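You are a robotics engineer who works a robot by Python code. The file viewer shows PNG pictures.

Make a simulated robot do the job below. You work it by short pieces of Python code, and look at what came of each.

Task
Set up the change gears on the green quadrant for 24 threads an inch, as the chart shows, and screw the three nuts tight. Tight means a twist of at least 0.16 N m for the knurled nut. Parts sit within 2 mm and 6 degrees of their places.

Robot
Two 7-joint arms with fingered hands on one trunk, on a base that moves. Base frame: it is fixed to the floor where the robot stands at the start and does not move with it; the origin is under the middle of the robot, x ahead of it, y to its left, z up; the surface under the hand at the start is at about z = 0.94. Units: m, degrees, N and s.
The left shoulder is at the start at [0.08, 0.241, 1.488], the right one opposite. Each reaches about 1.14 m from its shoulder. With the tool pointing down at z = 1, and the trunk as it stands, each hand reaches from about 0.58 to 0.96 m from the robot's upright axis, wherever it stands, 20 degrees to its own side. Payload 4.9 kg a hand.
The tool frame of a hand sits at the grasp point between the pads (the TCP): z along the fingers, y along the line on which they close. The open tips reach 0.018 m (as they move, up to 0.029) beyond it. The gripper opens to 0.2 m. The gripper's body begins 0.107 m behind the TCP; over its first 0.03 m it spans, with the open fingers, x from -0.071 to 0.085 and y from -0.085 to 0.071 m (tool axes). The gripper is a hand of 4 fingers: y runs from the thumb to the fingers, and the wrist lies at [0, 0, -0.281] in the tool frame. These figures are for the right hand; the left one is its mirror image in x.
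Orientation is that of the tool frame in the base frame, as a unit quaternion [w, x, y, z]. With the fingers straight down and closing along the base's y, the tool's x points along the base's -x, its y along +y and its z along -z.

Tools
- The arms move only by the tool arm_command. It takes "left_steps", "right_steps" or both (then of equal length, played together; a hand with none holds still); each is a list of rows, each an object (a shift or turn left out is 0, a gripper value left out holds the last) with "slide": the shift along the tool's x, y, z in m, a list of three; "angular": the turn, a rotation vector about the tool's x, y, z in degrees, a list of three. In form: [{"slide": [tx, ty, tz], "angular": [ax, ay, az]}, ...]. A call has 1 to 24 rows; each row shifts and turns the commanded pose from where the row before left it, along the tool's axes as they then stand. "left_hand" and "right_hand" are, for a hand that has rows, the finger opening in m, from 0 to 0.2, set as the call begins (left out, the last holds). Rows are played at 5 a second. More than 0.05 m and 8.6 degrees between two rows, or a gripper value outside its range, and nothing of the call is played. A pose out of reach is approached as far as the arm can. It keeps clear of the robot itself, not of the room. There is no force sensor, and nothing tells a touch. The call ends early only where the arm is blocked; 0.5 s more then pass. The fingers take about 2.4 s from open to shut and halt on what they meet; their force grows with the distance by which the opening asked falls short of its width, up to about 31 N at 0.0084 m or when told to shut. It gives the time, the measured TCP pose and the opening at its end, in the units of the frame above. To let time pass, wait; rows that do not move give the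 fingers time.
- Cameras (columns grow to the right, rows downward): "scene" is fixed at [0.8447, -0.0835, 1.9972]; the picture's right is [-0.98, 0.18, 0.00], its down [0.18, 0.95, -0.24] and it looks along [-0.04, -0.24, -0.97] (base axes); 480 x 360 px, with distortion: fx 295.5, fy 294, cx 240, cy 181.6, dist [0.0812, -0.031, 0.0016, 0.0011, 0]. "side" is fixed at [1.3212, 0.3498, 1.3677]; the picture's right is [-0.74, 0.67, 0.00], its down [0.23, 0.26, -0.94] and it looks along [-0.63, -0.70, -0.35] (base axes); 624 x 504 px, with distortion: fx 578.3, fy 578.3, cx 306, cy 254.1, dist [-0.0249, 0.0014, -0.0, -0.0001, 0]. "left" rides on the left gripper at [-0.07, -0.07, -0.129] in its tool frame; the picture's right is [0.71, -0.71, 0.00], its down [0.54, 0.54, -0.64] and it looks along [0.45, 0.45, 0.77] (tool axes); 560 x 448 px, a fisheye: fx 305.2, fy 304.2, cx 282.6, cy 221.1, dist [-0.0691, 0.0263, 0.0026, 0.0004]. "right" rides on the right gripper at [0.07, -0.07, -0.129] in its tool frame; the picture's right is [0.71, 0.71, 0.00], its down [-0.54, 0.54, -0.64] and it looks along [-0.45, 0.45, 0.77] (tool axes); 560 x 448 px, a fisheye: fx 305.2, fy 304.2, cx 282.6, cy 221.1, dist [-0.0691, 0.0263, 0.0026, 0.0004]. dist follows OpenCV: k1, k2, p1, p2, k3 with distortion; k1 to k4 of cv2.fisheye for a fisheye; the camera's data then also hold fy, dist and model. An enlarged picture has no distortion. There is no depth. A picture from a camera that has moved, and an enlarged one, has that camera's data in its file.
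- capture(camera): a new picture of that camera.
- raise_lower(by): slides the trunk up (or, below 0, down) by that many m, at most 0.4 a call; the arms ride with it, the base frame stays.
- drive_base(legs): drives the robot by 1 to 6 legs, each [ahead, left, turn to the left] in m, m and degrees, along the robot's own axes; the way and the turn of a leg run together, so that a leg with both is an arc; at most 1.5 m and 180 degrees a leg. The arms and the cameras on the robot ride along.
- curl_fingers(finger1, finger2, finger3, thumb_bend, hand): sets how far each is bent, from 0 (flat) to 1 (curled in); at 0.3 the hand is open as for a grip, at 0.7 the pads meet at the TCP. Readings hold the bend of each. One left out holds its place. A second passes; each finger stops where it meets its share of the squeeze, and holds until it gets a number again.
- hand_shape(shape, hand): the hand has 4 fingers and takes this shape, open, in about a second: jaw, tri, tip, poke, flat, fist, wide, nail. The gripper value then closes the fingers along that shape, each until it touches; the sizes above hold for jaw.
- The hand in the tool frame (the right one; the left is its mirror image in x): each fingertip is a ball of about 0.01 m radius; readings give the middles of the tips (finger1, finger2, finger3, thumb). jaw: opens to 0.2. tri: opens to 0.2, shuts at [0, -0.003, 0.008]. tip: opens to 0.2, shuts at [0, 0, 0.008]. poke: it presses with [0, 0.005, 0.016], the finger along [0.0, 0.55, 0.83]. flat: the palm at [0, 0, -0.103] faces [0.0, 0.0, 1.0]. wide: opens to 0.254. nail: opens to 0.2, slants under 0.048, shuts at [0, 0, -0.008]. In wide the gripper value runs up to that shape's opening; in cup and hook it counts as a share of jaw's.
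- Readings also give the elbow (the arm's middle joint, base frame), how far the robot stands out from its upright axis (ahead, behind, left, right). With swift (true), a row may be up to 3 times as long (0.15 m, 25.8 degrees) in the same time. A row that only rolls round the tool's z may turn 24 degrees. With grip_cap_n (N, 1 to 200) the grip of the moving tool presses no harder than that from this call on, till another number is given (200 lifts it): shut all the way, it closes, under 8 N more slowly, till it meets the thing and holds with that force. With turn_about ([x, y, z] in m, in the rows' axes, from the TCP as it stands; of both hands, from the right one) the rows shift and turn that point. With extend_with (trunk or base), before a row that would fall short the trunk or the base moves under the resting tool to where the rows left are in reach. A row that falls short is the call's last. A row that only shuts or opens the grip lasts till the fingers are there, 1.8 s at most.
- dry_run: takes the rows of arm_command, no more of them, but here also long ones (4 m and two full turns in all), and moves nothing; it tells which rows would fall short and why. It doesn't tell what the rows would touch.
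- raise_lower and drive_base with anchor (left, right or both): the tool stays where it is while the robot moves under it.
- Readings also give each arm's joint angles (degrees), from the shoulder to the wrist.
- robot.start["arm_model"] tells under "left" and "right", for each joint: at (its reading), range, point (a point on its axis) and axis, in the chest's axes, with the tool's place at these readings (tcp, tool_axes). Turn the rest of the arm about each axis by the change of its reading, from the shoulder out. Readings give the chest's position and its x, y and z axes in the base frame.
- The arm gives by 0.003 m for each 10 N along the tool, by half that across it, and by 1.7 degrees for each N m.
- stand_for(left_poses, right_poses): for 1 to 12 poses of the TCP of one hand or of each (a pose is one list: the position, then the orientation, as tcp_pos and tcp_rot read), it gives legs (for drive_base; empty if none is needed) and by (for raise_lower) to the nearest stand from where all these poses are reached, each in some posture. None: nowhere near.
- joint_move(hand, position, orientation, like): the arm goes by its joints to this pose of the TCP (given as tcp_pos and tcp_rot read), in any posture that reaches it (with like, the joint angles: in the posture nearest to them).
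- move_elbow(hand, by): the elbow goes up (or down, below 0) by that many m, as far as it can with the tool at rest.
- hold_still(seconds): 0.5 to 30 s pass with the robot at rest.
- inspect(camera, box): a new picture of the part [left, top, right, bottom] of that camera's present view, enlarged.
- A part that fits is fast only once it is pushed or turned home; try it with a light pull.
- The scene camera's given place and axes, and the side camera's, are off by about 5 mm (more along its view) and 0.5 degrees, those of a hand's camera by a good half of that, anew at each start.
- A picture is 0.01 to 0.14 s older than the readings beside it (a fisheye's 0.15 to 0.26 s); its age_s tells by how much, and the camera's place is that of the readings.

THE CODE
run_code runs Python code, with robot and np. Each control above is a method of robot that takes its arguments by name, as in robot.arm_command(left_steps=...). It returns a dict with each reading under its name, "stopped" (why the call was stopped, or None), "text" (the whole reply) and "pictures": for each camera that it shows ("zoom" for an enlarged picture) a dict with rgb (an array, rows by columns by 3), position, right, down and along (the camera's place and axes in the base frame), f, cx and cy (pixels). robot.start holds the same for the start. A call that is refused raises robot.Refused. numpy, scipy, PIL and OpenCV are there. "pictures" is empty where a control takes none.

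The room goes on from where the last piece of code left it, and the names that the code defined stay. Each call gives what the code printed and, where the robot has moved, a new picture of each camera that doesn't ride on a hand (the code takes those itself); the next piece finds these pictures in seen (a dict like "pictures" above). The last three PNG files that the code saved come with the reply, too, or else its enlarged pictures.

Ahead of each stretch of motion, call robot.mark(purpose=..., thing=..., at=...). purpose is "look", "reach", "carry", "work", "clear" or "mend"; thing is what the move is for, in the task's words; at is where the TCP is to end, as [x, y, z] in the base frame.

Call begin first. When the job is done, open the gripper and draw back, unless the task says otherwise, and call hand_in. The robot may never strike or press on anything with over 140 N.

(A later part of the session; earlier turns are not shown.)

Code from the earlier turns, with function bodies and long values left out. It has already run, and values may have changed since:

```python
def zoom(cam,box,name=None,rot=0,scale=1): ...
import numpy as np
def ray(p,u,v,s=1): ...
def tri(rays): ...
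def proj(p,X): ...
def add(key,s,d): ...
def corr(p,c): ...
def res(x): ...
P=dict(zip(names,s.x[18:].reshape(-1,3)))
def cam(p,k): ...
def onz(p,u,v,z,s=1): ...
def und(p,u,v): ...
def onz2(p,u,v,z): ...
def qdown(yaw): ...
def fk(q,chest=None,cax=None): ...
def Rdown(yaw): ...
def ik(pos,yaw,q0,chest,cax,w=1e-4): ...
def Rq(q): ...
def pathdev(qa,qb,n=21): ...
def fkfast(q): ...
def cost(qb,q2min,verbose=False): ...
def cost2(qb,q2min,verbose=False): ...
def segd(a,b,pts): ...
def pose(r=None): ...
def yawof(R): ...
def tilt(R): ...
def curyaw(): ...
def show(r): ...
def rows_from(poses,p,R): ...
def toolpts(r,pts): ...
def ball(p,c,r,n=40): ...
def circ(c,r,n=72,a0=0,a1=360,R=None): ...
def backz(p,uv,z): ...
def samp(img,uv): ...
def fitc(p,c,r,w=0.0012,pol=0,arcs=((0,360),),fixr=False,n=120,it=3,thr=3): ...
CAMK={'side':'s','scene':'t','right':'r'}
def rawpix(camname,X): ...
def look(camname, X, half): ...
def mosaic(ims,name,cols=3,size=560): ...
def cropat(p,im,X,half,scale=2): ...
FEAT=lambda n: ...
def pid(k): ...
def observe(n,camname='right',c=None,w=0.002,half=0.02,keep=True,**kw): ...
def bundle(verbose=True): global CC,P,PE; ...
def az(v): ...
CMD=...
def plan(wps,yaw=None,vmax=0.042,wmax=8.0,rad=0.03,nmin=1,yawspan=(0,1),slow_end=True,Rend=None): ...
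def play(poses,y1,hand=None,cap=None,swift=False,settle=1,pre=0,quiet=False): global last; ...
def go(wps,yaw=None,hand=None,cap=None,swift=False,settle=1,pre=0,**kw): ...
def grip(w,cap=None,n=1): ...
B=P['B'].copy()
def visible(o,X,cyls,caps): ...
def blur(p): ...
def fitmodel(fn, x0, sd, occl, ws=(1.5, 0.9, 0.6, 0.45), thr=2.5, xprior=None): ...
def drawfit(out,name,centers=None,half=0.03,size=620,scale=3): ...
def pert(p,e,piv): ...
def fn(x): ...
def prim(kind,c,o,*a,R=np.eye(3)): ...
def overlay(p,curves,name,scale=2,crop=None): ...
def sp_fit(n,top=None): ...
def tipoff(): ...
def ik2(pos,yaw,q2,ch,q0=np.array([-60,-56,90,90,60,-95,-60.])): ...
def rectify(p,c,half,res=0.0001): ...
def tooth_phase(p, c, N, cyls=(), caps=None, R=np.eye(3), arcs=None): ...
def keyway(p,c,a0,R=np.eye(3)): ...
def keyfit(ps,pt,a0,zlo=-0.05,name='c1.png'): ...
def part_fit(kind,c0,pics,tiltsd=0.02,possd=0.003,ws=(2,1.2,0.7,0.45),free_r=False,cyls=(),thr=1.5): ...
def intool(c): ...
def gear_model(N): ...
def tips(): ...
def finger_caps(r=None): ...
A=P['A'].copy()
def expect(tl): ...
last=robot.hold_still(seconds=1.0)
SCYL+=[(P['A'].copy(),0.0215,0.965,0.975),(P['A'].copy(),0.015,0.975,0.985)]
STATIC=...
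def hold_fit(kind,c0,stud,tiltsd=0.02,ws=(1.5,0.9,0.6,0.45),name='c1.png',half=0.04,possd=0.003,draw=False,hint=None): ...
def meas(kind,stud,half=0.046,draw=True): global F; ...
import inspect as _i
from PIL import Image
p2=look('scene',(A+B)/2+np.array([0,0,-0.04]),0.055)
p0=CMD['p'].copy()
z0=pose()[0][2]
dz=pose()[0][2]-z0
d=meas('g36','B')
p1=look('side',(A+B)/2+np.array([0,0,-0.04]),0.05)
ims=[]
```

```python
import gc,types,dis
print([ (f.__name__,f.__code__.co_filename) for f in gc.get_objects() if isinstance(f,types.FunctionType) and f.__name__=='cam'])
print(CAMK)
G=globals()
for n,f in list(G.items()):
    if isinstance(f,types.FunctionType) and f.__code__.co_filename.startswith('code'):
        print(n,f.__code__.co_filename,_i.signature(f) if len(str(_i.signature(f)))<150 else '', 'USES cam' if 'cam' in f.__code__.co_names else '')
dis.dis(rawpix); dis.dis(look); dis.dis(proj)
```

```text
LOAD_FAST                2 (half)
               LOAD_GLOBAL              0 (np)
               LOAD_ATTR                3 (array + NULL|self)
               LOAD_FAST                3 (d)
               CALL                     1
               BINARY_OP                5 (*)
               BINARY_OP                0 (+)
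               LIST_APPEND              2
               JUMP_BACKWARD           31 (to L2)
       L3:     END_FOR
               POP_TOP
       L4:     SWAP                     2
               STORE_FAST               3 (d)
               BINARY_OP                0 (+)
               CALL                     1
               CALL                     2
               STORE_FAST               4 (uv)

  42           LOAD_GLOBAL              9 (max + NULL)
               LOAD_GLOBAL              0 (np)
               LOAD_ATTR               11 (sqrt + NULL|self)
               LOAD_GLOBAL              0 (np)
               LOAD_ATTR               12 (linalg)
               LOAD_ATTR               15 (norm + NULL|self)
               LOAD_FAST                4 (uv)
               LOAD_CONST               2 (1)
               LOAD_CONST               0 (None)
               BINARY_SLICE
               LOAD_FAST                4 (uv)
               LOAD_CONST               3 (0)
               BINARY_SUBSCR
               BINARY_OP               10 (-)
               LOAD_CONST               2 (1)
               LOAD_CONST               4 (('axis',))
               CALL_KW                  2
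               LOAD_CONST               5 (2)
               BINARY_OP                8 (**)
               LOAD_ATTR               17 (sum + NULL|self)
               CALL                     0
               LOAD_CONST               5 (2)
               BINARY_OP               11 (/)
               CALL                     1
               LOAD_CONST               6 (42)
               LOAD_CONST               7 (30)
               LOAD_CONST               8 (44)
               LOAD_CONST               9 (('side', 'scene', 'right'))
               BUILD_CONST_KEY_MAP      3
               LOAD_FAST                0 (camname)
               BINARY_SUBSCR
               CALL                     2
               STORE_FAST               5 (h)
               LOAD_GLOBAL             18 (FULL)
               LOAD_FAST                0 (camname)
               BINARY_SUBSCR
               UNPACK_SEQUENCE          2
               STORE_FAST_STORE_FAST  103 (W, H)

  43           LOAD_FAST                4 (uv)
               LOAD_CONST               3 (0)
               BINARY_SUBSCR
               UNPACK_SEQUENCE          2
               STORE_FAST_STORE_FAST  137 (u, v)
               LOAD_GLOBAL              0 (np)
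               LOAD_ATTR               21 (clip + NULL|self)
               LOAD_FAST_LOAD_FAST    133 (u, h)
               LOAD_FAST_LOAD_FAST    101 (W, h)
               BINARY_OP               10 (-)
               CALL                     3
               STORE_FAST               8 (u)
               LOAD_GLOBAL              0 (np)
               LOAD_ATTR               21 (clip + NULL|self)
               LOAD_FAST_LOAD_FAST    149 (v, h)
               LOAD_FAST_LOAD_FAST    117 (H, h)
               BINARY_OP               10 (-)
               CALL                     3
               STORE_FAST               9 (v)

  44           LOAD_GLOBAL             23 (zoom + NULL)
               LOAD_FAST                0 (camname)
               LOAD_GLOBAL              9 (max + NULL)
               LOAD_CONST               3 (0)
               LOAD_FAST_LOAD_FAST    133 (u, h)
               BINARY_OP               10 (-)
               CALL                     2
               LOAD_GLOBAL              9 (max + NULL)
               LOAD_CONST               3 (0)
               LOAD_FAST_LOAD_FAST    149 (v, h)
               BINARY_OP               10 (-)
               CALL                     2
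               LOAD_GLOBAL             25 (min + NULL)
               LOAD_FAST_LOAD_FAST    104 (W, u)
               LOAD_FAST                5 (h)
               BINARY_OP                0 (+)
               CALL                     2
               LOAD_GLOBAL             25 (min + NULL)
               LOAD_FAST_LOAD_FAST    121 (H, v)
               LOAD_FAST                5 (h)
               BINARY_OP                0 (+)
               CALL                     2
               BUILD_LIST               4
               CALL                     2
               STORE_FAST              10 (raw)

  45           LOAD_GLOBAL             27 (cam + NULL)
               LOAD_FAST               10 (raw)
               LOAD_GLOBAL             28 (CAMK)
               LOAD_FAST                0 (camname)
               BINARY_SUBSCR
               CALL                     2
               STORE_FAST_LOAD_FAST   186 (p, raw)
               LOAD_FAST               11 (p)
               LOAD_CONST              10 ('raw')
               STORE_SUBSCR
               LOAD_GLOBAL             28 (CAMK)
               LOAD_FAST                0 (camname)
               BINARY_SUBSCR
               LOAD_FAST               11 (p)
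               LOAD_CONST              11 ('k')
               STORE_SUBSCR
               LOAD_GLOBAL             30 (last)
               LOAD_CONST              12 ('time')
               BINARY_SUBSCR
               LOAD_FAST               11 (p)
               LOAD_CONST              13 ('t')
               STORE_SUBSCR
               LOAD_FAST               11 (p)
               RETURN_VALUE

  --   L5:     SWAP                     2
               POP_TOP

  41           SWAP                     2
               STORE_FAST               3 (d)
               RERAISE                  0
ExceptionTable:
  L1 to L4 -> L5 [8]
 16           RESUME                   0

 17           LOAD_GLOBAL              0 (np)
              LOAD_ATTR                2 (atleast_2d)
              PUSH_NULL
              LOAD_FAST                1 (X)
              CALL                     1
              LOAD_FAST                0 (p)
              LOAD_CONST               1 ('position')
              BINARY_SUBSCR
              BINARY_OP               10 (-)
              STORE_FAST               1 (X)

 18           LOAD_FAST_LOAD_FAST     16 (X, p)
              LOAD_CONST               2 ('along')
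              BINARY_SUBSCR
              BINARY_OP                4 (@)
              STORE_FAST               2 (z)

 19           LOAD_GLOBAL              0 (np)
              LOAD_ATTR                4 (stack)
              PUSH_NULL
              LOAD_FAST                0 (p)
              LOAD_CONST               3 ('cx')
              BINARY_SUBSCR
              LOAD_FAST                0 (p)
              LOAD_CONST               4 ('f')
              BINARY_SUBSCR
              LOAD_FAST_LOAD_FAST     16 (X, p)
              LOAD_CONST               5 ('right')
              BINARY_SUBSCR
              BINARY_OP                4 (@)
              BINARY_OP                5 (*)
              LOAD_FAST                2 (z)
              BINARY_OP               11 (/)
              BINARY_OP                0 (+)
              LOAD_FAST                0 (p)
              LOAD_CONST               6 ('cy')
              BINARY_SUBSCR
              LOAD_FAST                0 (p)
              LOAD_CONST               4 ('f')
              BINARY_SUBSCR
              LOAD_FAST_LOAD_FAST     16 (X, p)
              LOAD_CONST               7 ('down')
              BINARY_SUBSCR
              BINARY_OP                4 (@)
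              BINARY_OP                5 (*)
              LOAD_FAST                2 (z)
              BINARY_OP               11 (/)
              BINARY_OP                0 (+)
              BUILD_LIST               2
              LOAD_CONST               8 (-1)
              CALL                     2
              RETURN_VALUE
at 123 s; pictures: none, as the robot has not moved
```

```python
print([ (f.__name__,f.__code__.co_filename) for f in gc.get_objects() if isinstance(f,types.FunctionType) and f.__name__=='cam'])
print(CAMK)
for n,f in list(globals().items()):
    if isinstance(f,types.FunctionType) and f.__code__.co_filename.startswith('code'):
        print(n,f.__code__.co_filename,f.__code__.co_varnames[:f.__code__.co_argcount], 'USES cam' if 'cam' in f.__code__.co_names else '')
import linecache
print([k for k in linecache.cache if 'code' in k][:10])
print(p1.keys()); print({k:v for k,v in p1.items() if k not in('rgb','raw')}); print({k:v for k,v in p1['raw'].items() if k not in('rgb','raw')})
```

```text
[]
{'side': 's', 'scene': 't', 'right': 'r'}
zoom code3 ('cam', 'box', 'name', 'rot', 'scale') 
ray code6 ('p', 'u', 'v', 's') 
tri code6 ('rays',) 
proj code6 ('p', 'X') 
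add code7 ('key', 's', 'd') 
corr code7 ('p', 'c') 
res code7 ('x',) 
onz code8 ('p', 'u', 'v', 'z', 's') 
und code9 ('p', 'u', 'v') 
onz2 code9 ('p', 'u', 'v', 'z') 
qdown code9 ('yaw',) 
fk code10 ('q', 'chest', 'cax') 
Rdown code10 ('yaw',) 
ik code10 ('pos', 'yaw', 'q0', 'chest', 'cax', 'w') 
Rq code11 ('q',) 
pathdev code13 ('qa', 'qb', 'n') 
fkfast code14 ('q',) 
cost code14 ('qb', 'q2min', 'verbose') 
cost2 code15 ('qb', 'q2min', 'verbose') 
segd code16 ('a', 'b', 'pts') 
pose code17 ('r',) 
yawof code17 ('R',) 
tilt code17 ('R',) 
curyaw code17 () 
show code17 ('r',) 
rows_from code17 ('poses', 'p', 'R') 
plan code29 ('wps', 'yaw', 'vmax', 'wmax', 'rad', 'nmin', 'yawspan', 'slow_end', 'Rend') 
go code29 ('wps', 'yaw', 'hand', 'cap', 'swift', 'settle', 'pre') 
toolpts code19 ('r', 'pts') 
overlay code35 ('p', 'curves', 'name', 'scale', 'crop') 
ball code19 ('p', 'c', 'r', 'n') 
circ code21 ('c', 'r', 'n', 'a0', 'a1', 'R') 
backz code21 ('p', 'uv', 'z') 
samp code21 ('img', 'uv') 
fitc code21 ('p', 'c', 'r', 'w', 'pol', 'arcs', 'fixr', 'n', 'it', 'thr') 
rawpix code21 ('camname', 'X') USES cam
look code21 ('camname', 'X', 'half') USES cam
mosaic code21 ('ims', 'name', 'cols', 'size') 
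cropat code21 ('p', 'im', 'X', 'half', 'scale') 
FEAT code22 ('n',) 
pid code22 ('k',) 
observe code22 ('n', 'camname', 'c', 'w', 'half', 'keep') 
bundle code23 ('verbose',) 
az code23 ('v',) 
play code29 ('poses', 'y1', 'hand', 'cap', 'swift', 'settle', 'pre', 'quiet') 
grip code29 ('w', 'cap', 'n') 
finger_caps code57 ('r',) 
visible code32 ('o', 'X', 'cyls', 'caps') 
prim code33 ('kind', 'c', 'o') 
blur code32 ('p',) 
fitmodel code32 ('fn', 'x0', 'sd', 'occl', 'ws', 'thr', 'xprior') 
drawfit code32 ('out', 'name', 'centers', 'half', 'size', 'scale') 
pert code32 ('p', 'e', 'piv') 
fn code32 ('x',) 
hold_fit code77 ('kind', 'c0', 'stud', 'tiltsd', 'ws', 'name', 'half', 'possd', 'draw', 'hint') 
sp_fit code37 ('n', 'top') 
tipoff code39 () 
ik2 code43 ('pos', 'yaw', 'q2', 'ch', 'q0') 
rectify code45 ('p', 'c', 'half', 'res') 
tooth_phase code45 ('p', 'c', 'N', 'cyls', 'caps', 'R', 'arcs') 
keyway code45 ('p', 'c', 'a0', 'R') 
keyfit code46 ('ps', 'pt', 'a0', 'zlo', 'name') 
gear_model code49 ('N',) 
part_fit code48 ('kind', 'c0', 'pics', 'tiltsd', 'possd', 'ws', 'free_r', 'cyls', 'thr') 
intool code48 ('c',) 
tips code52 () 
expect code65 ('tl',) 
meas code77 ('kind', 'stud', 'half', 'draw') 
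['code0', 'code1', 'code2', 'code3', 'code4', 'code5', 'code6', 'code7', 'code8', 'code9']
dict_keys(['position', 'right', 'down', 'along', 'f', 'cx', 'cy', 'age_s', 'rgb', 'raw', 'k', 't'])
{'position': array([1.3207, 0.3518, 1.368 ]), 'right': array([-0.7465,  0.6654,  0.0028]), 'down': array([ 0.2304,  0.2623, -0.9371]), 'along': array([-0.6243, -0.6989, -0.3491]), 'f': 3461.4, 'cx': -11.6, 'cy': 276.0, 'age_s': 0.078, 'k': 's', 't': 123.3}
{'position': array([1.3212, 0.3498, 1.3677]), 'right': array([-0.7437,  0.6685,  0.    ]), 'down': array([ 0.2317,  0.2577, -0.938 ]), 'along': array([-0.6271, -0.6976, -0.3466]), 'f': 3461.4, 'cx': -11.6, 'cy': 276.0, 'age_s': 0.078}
at 123 s; pictures: none, as the robot has not moved
```

```python
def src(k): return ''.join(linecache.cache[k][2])
ks=[k for k in linecache.cache if k.startswith('code')]
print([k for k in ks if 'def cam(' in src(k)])
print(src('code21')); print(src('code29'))
```

```text
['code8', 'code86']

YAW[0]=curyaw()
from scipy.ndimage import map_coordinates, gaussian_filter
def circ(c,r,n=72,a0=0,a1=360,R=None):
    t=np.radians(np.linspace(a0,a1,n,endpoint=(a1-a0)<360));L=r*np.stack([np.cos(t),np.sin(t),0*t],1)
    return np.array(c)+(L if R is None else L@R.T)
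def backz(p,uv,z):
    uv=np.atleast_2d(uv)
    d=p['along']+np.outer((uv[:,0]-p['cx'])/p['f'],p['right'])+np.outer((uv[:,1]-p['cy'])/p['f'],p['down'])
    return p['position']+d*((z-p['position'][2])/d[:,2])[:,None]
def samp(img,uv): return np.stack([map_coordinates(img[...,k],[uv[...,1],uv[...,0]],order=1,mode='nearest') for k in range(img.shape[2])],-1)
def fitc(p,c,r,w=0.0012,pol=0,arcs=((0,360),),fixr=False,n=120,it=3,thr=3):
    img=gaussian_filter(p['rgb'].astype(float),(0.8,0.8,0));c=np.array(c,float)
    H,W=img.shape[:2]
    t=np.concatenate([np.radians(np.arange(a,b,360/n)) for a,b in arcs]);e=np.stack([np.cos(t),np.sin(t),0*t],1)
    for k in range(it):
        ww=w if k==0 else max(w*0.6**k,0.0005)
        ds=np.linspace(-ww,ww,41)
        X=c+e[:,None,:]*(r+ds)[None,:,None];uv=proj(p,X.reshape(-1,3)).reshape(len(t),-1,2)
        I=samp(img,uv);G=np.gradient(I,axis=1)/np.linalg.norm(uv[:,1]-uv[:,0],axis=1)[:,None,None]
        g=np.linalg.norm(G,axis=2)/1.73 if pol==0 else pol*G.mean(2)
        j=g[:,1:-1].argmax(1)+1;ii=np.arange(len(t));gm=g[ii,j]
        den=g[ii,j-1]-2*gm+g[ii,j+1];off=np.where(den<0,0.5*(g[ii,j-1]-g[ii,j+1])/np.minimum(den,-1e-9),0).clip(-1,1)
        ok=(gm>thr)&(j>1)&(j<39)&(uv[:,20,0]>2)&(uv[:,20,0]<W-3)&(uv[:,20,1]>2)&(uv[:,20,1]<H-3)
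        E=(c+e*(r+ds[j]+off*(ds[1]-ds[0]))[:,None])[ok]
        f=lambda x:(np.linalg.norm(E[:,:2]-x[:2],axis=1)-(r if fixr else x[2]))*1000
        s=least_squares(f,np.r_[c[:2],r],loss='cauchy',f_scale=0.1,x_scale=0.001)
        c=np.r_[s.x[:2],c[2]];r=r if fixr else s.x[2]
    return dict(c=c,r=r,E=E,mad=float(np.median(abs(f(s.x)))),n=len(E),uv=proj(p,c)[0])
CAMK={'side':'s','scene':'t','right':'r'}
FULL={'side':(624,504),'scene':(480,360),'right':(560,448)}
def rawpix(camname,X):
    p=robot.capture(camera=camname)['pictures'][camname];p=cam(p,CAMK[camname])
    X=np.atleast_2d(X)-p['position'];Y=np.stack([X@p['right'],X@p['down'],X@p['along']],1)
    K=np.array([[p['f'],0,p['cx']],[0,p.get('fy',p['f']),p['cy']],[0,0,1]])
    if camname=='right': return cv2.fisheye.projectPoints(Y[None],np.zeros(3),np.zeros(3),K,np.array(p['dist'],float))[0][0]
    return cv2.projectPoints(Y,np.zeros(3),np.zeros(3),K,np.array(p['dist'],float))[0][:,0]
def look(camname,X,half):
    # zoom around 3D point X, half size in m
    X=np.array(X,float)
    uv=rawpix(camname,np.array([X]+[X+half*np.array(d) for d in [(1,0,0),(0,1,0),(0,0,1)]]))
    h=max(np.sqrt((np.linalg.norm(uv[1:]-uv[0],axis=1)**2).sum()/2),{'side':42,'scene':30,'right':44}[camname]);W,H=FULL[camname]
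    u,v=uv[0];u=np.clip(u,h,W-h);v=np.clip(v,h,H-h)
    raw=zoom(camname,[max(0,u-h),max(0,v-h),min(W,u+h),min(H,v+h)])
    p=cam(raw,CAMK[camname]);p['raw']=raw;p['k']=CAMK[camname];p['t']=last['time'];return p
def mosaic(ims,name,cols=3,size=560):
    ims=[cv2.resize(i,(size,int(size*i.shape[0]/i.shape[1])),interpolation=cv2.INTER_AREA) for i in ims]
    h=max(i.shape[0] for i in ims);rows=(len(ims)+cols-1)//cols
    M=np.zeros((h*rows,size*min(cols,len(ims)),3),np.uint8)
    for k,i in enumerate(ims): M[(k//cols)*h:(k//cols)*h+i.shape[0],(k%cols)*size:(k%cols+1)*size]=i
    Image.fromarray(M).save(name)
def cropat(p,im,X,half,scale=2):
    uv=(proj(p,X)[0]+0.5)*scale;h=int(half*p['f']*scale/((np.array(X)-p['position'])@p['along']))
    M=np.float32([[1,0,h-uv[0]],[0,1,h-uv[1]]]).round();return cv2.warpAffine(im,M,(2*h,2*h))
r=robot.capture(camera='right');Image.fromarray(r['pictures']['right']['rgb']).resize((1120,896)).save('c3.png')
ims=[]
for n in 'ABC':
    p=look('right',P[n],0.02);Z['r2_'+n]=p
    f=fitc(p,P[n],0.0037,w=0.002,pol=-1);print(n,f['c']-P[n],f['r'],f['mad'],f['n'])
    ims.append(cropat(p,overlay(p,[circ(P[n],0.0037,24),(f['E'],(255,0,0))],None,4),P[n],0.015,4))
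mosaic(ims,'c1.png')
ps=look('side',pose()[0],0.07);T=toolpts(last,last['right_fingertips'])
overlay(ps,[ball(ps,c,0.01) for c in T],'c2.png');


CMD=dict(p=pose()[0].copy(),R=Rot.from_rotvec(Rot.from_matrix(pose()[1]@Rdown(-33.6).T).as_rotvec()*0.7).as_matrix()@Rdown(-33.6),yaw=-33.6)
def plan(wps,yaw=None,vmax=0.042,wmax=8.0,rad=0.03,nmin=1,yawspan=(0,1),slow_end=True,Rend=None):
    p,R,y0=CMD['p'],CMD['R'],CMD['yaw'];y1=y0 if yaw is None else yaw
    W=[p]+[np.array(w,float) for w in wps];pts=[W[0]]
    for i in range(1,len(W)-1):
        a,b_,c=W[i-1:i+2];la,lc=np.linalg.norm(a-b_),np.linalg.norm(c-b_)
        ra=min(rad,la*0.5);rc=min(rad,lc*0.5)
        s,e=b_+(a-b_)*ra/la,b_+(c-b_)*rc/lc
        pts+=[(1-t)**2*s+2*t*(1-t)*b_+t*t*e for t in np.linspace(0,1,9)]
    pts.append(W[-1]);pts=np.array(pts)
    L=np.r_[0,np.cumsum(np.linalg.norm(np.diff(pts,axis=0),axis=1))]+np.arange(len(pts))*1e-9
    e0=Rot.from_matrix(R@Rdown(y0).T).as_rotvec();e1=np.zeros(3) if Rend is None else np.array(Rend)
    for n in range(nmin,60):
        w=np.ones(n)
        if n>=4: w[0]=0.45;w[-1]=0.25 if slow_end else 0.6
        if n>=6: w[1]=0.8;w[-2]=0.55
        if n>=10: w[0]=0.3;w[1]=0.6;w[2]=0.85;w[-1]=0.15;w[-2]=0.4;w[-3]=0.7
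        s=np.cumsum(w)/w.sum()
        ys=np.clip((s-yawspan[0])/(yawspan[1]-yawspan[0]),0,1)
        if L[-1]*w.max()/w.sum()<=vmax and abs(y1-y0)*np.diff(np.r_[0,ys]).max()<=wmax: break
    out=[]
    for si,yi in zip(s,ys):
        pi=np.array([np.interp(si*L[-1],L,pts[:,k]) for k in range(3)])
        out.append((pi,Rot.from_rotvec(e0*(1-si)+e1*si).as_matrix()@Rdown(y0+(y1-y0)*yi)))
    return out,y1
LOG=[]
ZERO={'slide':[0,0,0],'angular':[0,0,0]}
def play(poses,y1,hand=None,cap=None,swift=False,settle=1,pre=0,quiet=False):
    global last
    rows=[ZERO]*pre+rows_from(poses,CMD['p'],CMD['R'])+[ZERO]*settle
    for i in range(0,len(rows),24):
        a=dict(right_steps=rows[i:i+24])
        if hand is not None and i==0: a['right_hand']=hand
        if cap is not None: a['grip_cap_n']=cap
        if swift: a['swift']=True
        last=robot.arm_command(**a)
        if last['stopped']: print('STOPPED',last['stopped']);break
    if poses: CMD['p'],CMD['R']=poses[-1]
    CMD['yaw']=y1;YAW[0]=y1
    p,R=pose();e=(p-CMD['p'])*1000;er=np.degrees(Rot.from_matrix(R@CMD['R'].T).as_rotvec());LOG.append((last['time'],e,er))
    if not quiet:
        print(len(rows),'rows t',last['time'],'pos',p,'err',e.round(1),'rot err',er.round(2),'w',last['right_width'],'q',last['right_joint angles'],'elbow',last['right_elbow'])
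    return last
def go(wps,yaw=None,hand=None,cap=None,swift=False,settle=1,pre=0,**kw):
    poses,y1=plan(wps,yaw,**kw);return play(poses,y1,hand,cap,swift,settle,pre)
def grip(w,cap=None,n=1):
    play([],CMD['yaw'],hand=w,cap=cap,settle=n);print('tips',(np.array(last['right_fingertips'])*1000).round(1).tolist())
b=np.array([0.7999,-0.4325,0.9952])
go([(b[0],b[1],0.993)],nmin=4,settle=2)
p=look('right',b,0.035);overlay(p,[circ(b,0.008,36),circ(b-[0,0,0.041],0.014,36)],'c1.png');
at 123 s; pictures: none, as the robot has not moved
```

```python
import ast
for k in ['code8']:
    t=ast.parse(src(k))
    for nd in t.body:
        if isinstance(nd,ast.FunctionDef) and nd.name=='cam':
            s_=ast.get_source_segment(src(k),nd); print(s_); exec(s_)
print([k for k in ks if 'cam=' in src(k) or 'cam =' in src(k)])
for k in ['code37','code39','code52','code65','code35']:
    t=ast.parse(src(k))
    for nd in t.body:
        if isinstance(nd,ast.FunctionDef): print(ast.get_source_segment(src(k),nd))
p=look('side',B,0.05); print(p['position'],p['right'],p1['position'],p1['right'])
```

```text
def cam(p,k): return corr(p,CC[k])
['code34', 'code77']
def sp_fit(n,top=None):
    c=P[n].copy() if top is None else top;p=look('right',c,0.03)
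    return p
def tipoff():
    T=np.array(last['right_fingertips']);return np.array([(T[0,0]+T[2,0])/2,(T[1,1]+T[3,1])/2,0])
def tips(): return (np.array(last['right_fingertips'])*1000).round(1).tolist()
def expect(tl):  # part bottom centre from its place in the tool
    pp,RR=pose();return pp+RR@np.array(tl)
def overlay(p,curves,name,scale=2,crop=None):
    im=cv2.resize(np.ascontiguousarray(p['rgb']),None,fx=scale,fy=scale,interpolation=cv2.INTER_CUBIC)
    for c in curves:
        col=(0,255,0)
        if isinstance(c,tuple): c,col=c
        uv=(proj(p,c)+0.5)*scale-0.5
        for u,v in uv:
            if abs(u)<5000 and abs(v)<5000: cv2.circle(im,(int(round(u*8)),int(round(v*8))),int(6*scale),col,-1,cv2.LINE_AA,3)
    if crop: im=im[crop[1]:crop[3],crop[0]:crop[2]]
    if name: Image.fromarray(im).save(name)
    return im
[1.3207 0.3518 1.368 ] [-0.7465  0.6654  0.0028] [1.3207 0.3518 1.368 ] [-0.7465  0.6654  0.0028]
at 123 s; pictures: 544_zoom.png
```

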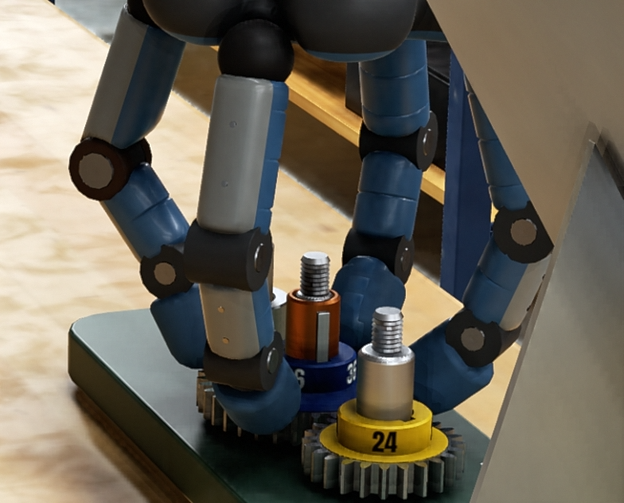

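```python
def board_check(keys,name='a.png'):
    ims=[]
    for k_ in keys:
        c=np.array(P[k_]); print(k_,c)
        for cn in ['side','scene']:
            p=look(cn,c,0.05)
            ims.append(cropat(p,overlay(p,[circ(c,0.015,24)],None,2),c,0.045,2))
    mosaic(ims,name,4,400)
board_check(['sp1','g20','g40','n1','n2','n3'])
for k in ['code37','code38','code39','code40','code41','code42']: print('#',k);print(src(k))
```

```text
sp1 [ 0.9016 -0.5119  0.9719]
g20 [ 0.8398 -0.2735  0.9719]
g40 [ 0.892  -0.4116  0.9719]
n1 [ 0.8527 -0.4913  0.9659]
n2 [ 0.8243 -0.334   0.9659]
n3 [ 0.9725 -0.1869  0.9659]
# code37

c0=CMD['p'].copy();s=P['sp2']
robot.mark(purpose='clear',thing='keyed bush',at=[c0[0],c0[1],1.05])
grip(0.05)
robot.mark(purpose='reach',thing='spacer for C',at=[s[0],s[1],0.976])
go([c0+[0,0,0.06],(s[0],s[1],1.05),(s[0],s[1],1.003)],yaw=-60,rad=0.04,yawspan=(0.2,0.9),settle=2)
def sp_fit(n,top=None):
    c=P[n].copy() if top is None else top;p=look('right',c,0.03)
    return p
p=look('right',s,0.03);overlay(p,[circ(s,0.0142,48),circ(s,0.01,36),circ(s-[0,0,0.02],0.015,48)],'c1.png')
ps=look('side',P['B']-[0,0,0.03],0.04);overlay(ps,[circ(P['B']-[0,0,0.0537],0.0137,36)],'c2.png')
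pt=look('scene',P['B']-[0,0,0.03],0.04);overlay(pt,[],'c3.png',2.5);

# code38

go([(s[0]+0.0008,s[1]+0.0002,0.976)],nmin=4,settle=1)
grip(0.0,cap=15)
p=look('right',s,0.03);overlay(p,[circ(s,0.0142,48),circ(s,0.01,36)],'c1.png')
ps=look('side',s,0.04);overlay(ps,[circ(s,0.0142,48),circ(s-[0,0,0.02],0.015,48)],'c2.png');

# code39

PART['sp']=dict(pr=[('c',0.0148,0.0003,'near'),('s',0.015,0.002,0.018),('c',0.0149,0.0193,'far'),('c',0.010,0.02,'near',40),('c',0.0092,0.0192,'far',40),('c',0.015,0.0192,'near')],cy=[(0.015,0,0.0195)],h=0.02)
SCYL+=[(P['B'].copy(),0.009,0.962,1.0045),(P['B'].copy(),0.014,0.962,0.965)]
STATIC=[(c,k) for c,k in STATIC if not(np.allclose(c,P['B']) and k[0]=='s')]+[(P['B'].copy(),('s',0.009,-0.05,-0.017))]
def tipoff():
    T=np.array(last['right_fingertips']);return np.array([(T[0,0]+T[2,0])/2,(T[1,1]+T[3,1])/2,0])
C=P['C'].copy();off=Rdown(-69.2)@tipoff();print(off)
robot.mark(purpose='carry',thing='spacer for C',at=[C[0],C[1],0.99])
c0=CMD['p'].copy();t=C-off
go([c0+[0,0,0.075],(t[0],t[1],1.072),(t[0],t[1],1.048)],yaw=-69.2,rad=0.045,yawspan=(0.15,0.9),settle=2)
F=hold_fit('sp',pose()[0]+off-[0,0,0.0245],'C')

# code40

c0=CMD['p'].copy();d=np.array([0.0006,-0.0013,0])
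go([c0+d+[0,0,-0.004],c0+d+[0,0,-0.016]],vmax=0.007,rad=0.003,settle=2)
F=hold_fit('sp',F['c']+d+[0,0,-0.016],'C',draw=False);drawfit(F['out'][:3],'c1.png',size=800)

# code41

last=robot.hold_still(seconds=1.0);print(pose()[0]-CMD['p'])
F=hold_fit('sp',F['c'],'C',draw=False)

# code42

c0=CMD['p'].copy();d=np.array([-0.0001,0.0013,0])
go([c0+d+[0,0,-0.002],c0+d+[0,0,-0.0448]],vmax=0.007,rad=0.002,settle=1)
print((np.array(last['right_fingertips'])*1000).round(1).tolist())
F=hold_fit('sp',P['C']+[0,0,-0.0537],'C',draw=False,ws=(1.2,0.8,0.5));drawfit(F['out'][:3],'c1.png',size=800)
at 123 s; pictures: a.png
```

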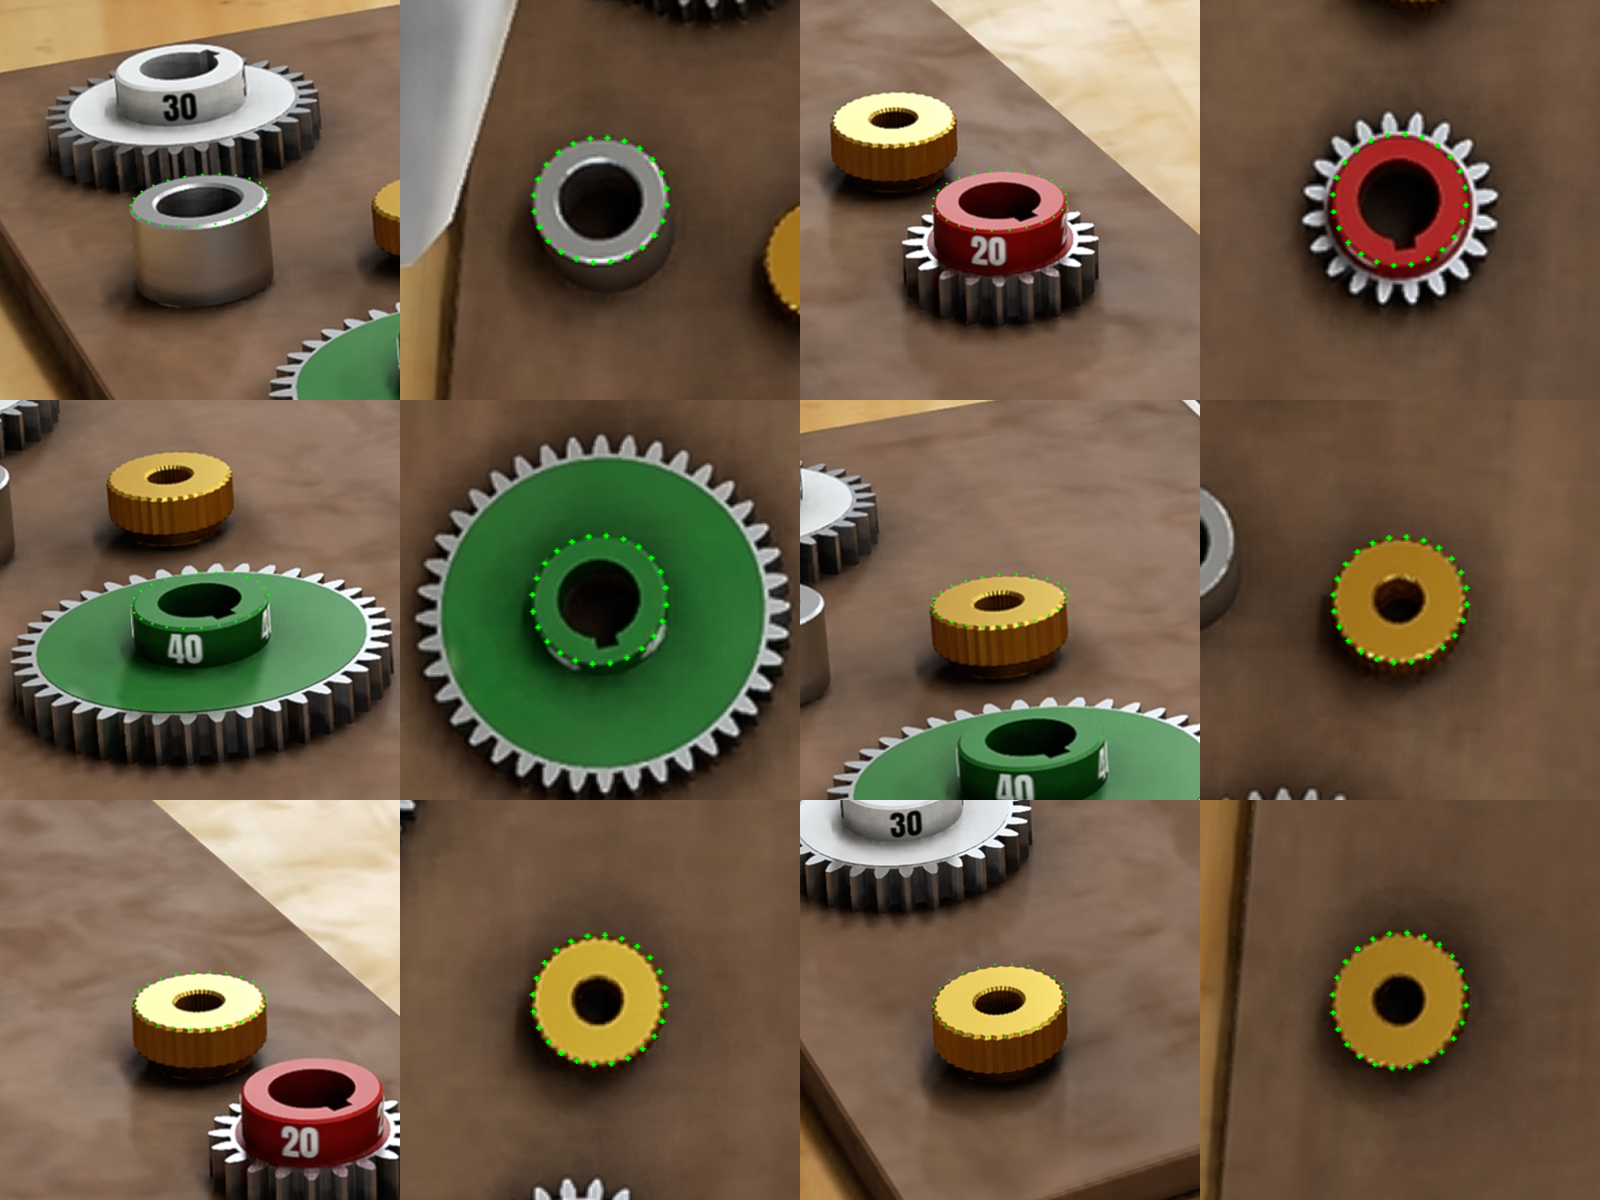

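```python
c0=CMD['p'].copy();s=P['sp1']
robot.mark(purpose='clear',thing='36 gear',at=[c0[0],c0[1],1.05])
grip(0.08)
poses,y1=plan([c0+[0,0,0.066],(s[0],s[1],1.055),(s[0],s[1],1.003)],yaw=21.8,rad=0.035)
k_=next(i for i,(pp,RR) in enumerate(poses) if pp[2]>1.035)+1
play(poses[:k_],21.8,settle=0,quiet=True)
robot.mark(purpose='reach',thing='spacer for A',at=[s[0],s[1],0.976])
play(poses[k_:],y1,hand=0.05,settle=2)
p=look('right',s,0.035)
G=part_fit('sp',s-[0,0,0.02],[p],tiltsd=0.002);print(intool(G['c']+[0,0,0.02])*1000,tips())
drawfit(G['out'],'c1.png',size=700)
ps=look('side',B-[0,0,0.03],0.06);overlay(ps,[],'c2.png')
pt=look('scene',B-[0,0,0.04],0.07);overlay(pt,[],'c3.png',2.5);
```

```text
1 rows t 124.4 pos [ 0.5176 -0.3978  0.9919] err [-2.3 -0.2 -0.3] rot err [ 0.06 -0.34  0.1 ] w 0.0786 q [1.8, -52.1, 59.2, 130.9, 42.9, -95.2, -82.5] elbow [0.1397, -0.579, 1.2636]
tips [[49.4, -0.3, 9.0], [0.1, 50.6, 7.7], [-50.3, -0.4, 7.5], [0.4, -50.3, 9.5]]
14 rows t 129.6 pos [ 0.8997 -0.5127  1.0023] err [-1.9 -0.8 -0.7] rot err [ 0.04 -0.23  0.1 ] w 0.0502 q [-54.5, -57.1, 105.7, 64.8, 54.0, -88.1, -104.9] elbow [0.4791, -0.5292, 1.3216]
sp c [ 0.9028 -0.5111  0.9531] d [1.24 0.81 1.25] +- [0.04 0.09 0.18] tilt [-0.01  0.03] dr 0.0 n [144]
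[-3.3535  0.3594 29.2049] [[34.7, 0.1, 7.7], [0.3, 35.9, 8.1], [-35.1, -0.1, 7.6], [-0.1, -34.7, 7.6]]
at 130 s; pictures: scene, side, c1.png, c2.png, c3.png
```

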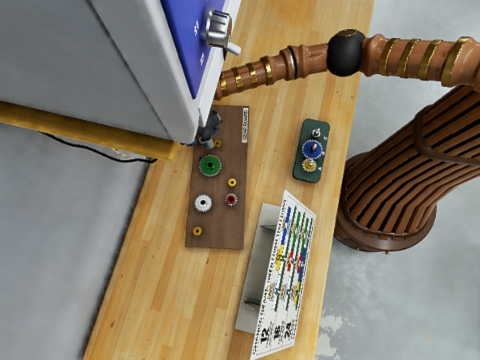

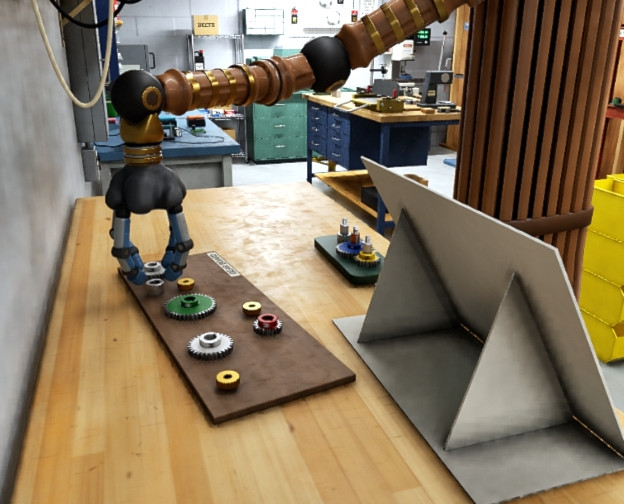

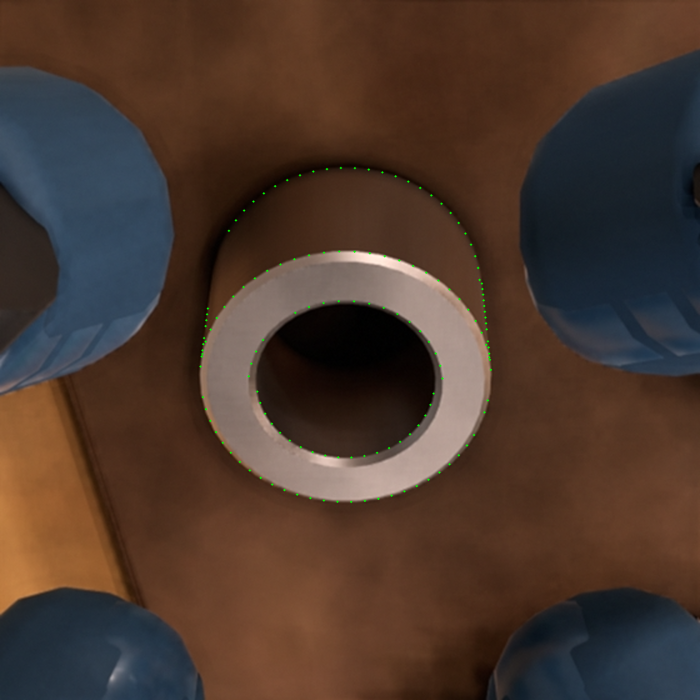

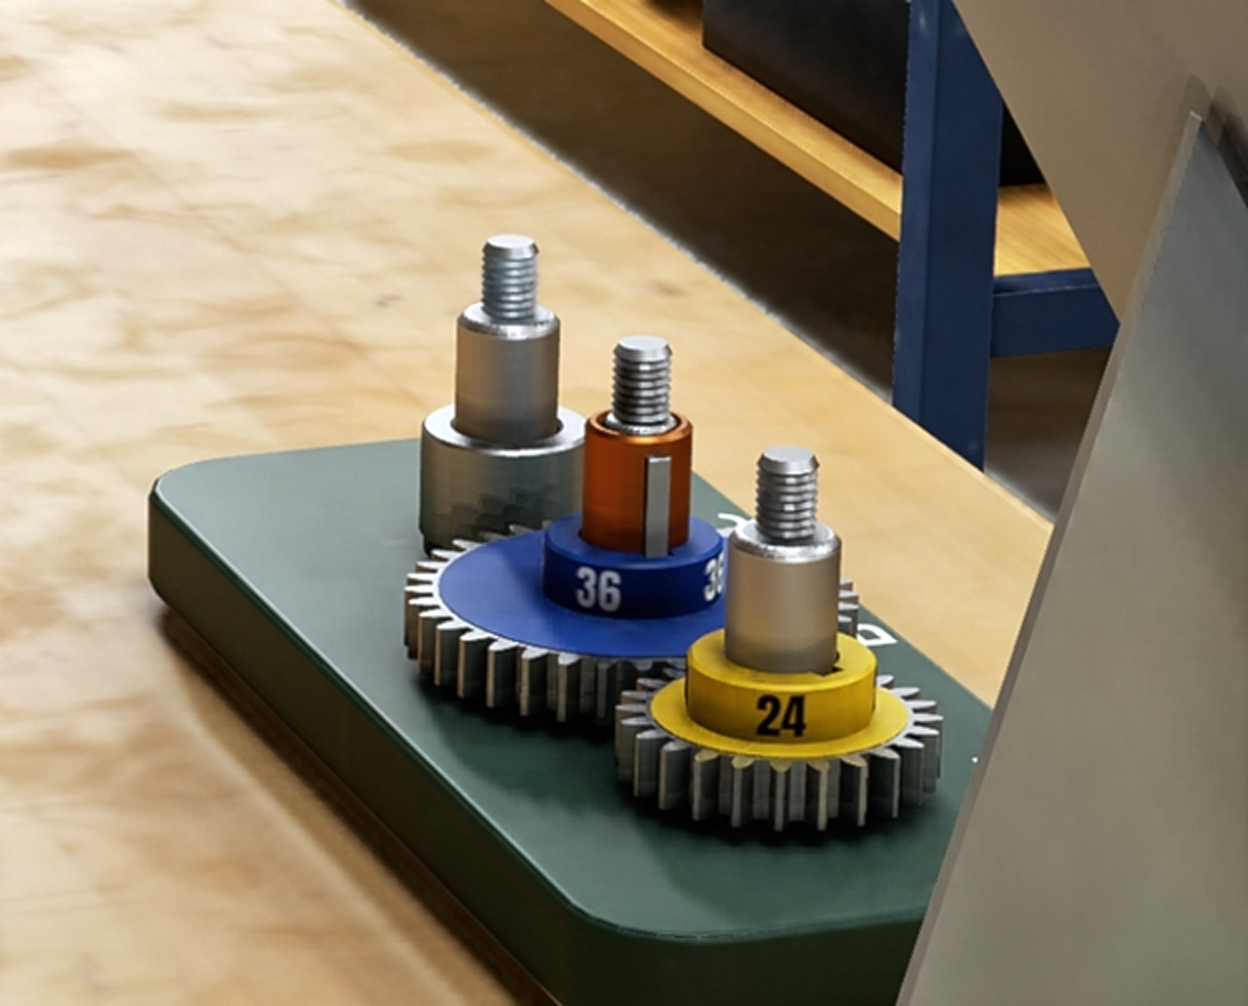

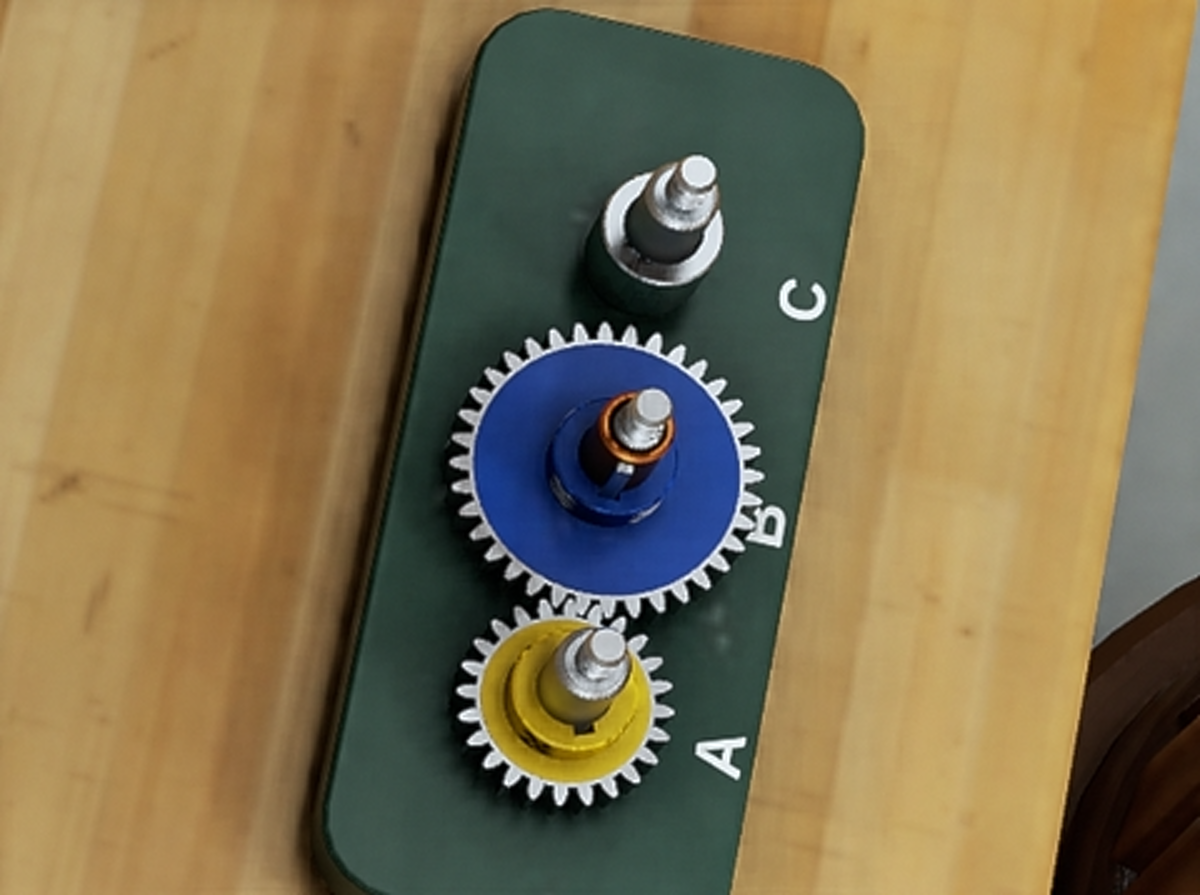

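```python
c0=CMD['p'].copy()
go([(c0[0]+0.002,c0[1]+0.0015,0.976)],nmin=4,settle=1)
p=look('right',s,0.035);G=part_fit('sp',G['c'],[p],tiltsd=0.002);print(intool(G['c']+[0,0,0.02])*1000,tips())
grip(0.0,cap=15)
p=look('right',s,0.035);G=part_fit('sp',G['c'],[p],tiltsd=0.02);IT=intool(G['c']);print(IT*1000,tips(),tipoff())
drawfit(G['out'],'c1.png',size=700)
ps=look('side',s,0.04);overlay(ps,[],'c2.png',1.5);
```

```text
5 rows t 130.7 pos [ 0.9018 -0.5117  0.9756] err [-1.8 -1.3 -0.4] rot err [ 0.16 -0.2   0.1 ] w 0.0502 q [-55.6, -56.2, 105.0, 61.7, 53.7, -85.4, -105.9] elbow [0.4844, -0.5195, 1.3134]
sp c [ 0.9023 -0.5118  0.951 ] d [-0.49 -0.66 -2.14] +- [0.04 0.09 0.15] tilt [0.01 0.04] dr 0.0 n [152]
[-0.4209 -0.2429  4.6297] [[34.7, 0.1, 7.7], [0.3, 35.9, 8.1], [-35.1, -0.1, 7.6], [-0.1, -34.7, 7.6]]
1 rows t 132.4 pos [ 0.902  -0.5116  0.9759] err [-1.6 -1.2 -0.1] rot err [ 0.04 -0.23  0.1 ] w 0.0263 q [-55.6, -56.2, 105.0, 61.8, 53.7, -85.3, -105.9] elbow [0.4844, -0.5195, 1.3134]
tips [[20.9, -0.6, 8.0], [1.0, 22.1, 8.1], [-23.2, -0.2, 7.5], [-0.5, -21.9, 7.3]]
sp c [ 0.9021 -0.512   0.9543] d [-0.17 -0.25  3.32] +- [0.1  0.17 0.24] tilt [-0.36 -0.16] dr -0.0 n [64]
[ 0.1161 -0.4099 21.613 ] [[20.9, -0.6, 8.0], [1.0, 22.1, 8.1], [-23.2, -0.2, 7.5], [-0.5, -21.9, 7.3]] [-0.0011  0.0001  0.    ]
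at 132 s; pictures: scene, side, c1.png, c2.png
```

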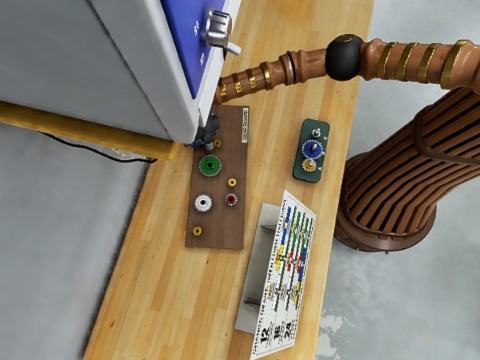

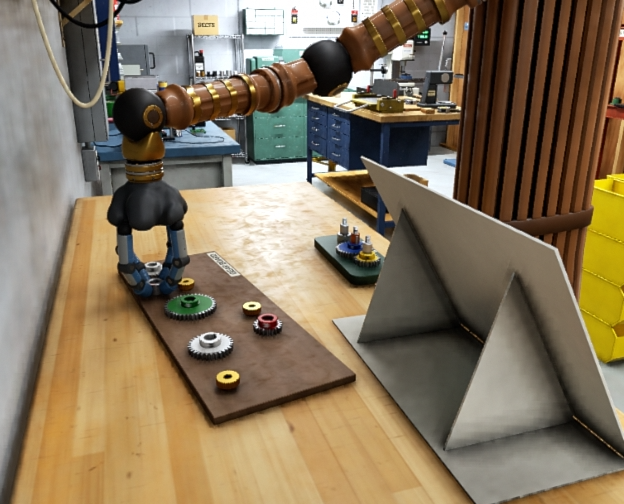

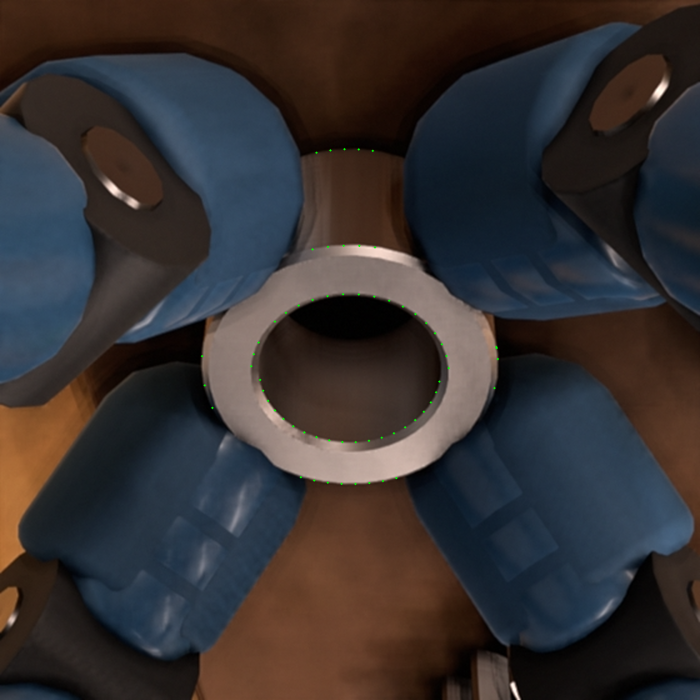

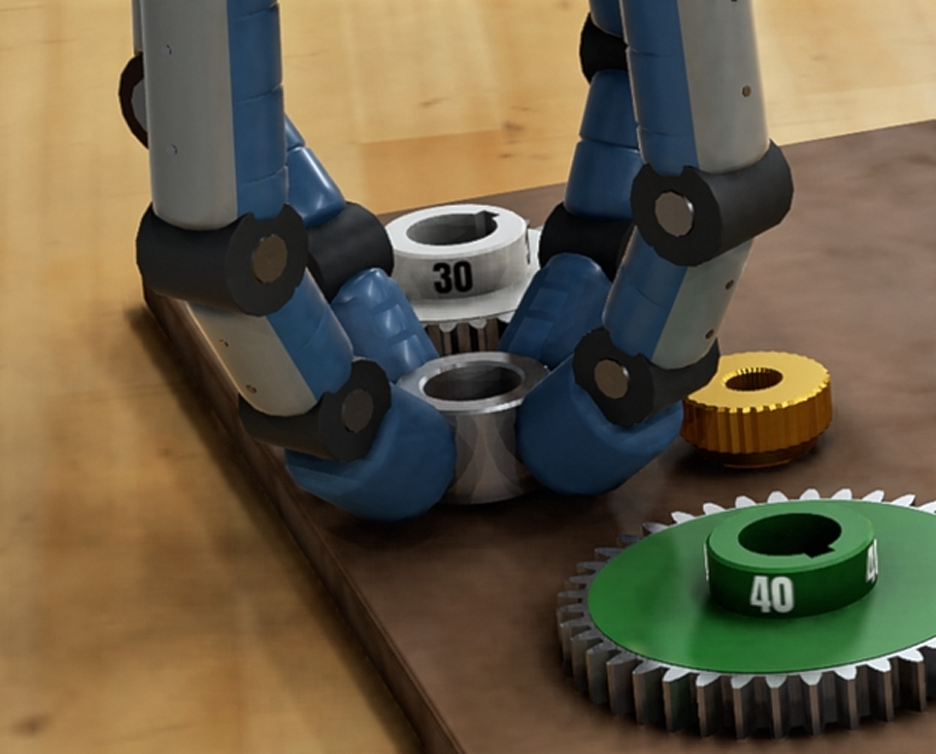

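```python
SCYL+=[(B.copy(),0.0335,0.965,0.975),(B.copy(),0.015,0.975,0.985)]
STATIC=[(c,k) for c,k in STATIC if not(np.allclose(c,B) and k[0]=='s')]+[(B.copy(),('s',0.009,-0.031,-0.017))]
print(STATIC)
IT=np.array([0.0,-0.0004,0.0228])
off=Rdown(21.8)@IT
t=A-off+np.array([0.0013,0.0003,0])
robot.mark(purpose='carry',thing='spacer for A',at=[A[0],A[1],1.008])
c0=CMD['p'].copy()
go([c0+[0,0,0.075],(t[0],t[1],1.072),(t[0],t[1],1.046)],yaw=21.8,rad=0.04,settle=1)
o=meas('sp','A',half=0.035)
```

```text
[(array([ 0.5426, -0.3443,  1.0189]), ('c', 0.004, 0, 'all', 30)), (array([ 0.518 , -0.3995,  1.0188]), ('c', 0.004, 0, 'all', 30)), (array([ 0.4934, -0.4546,  1.0189]), ('c', 0.004, 0, 'all', 30)), (array([ 0.4934, -0.4546,  1.0189]), ('s', 0.009, -0.05, -0.017)), (array([ 0.4934, -0.4546,  1.0189]), ('s', 0.015, -0.051, -0.036, 8)), (array([ 0.5426, -0.3443,  1.0189]), ('s', 0.009, -0.032, -0.017, 8)), (array([ 0.518 , -0.3995,  1.0188]), ('s', 0.009, -0.031, -0.017))]
16 rows t 135.8 pos [ 0.5435 -0.3434  1.0437] err [-0.3  0.2 -2.3] rot err [ 0.04 -0.23  0.1 ] w 0.0263 q [-9.3, -51.7, 65.7, 135.9, 47.0, -102.4, -71.4] elbow [0.2084, -0.587, 1.2616]
part-stud mm [ 1.17 -0.14  3.61] +- [0.19 0.19 0.26] tilt [0.18 0.49] cam err [-2.25  0.55  0.13] [-0.14  0.31 -0.31] side [-0.09  0.17] n [31, 60, 54, 0, 52, 0] start [-2.8  0.5  1.5]
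at 136 s; pictures: scene, side, c1.png
```

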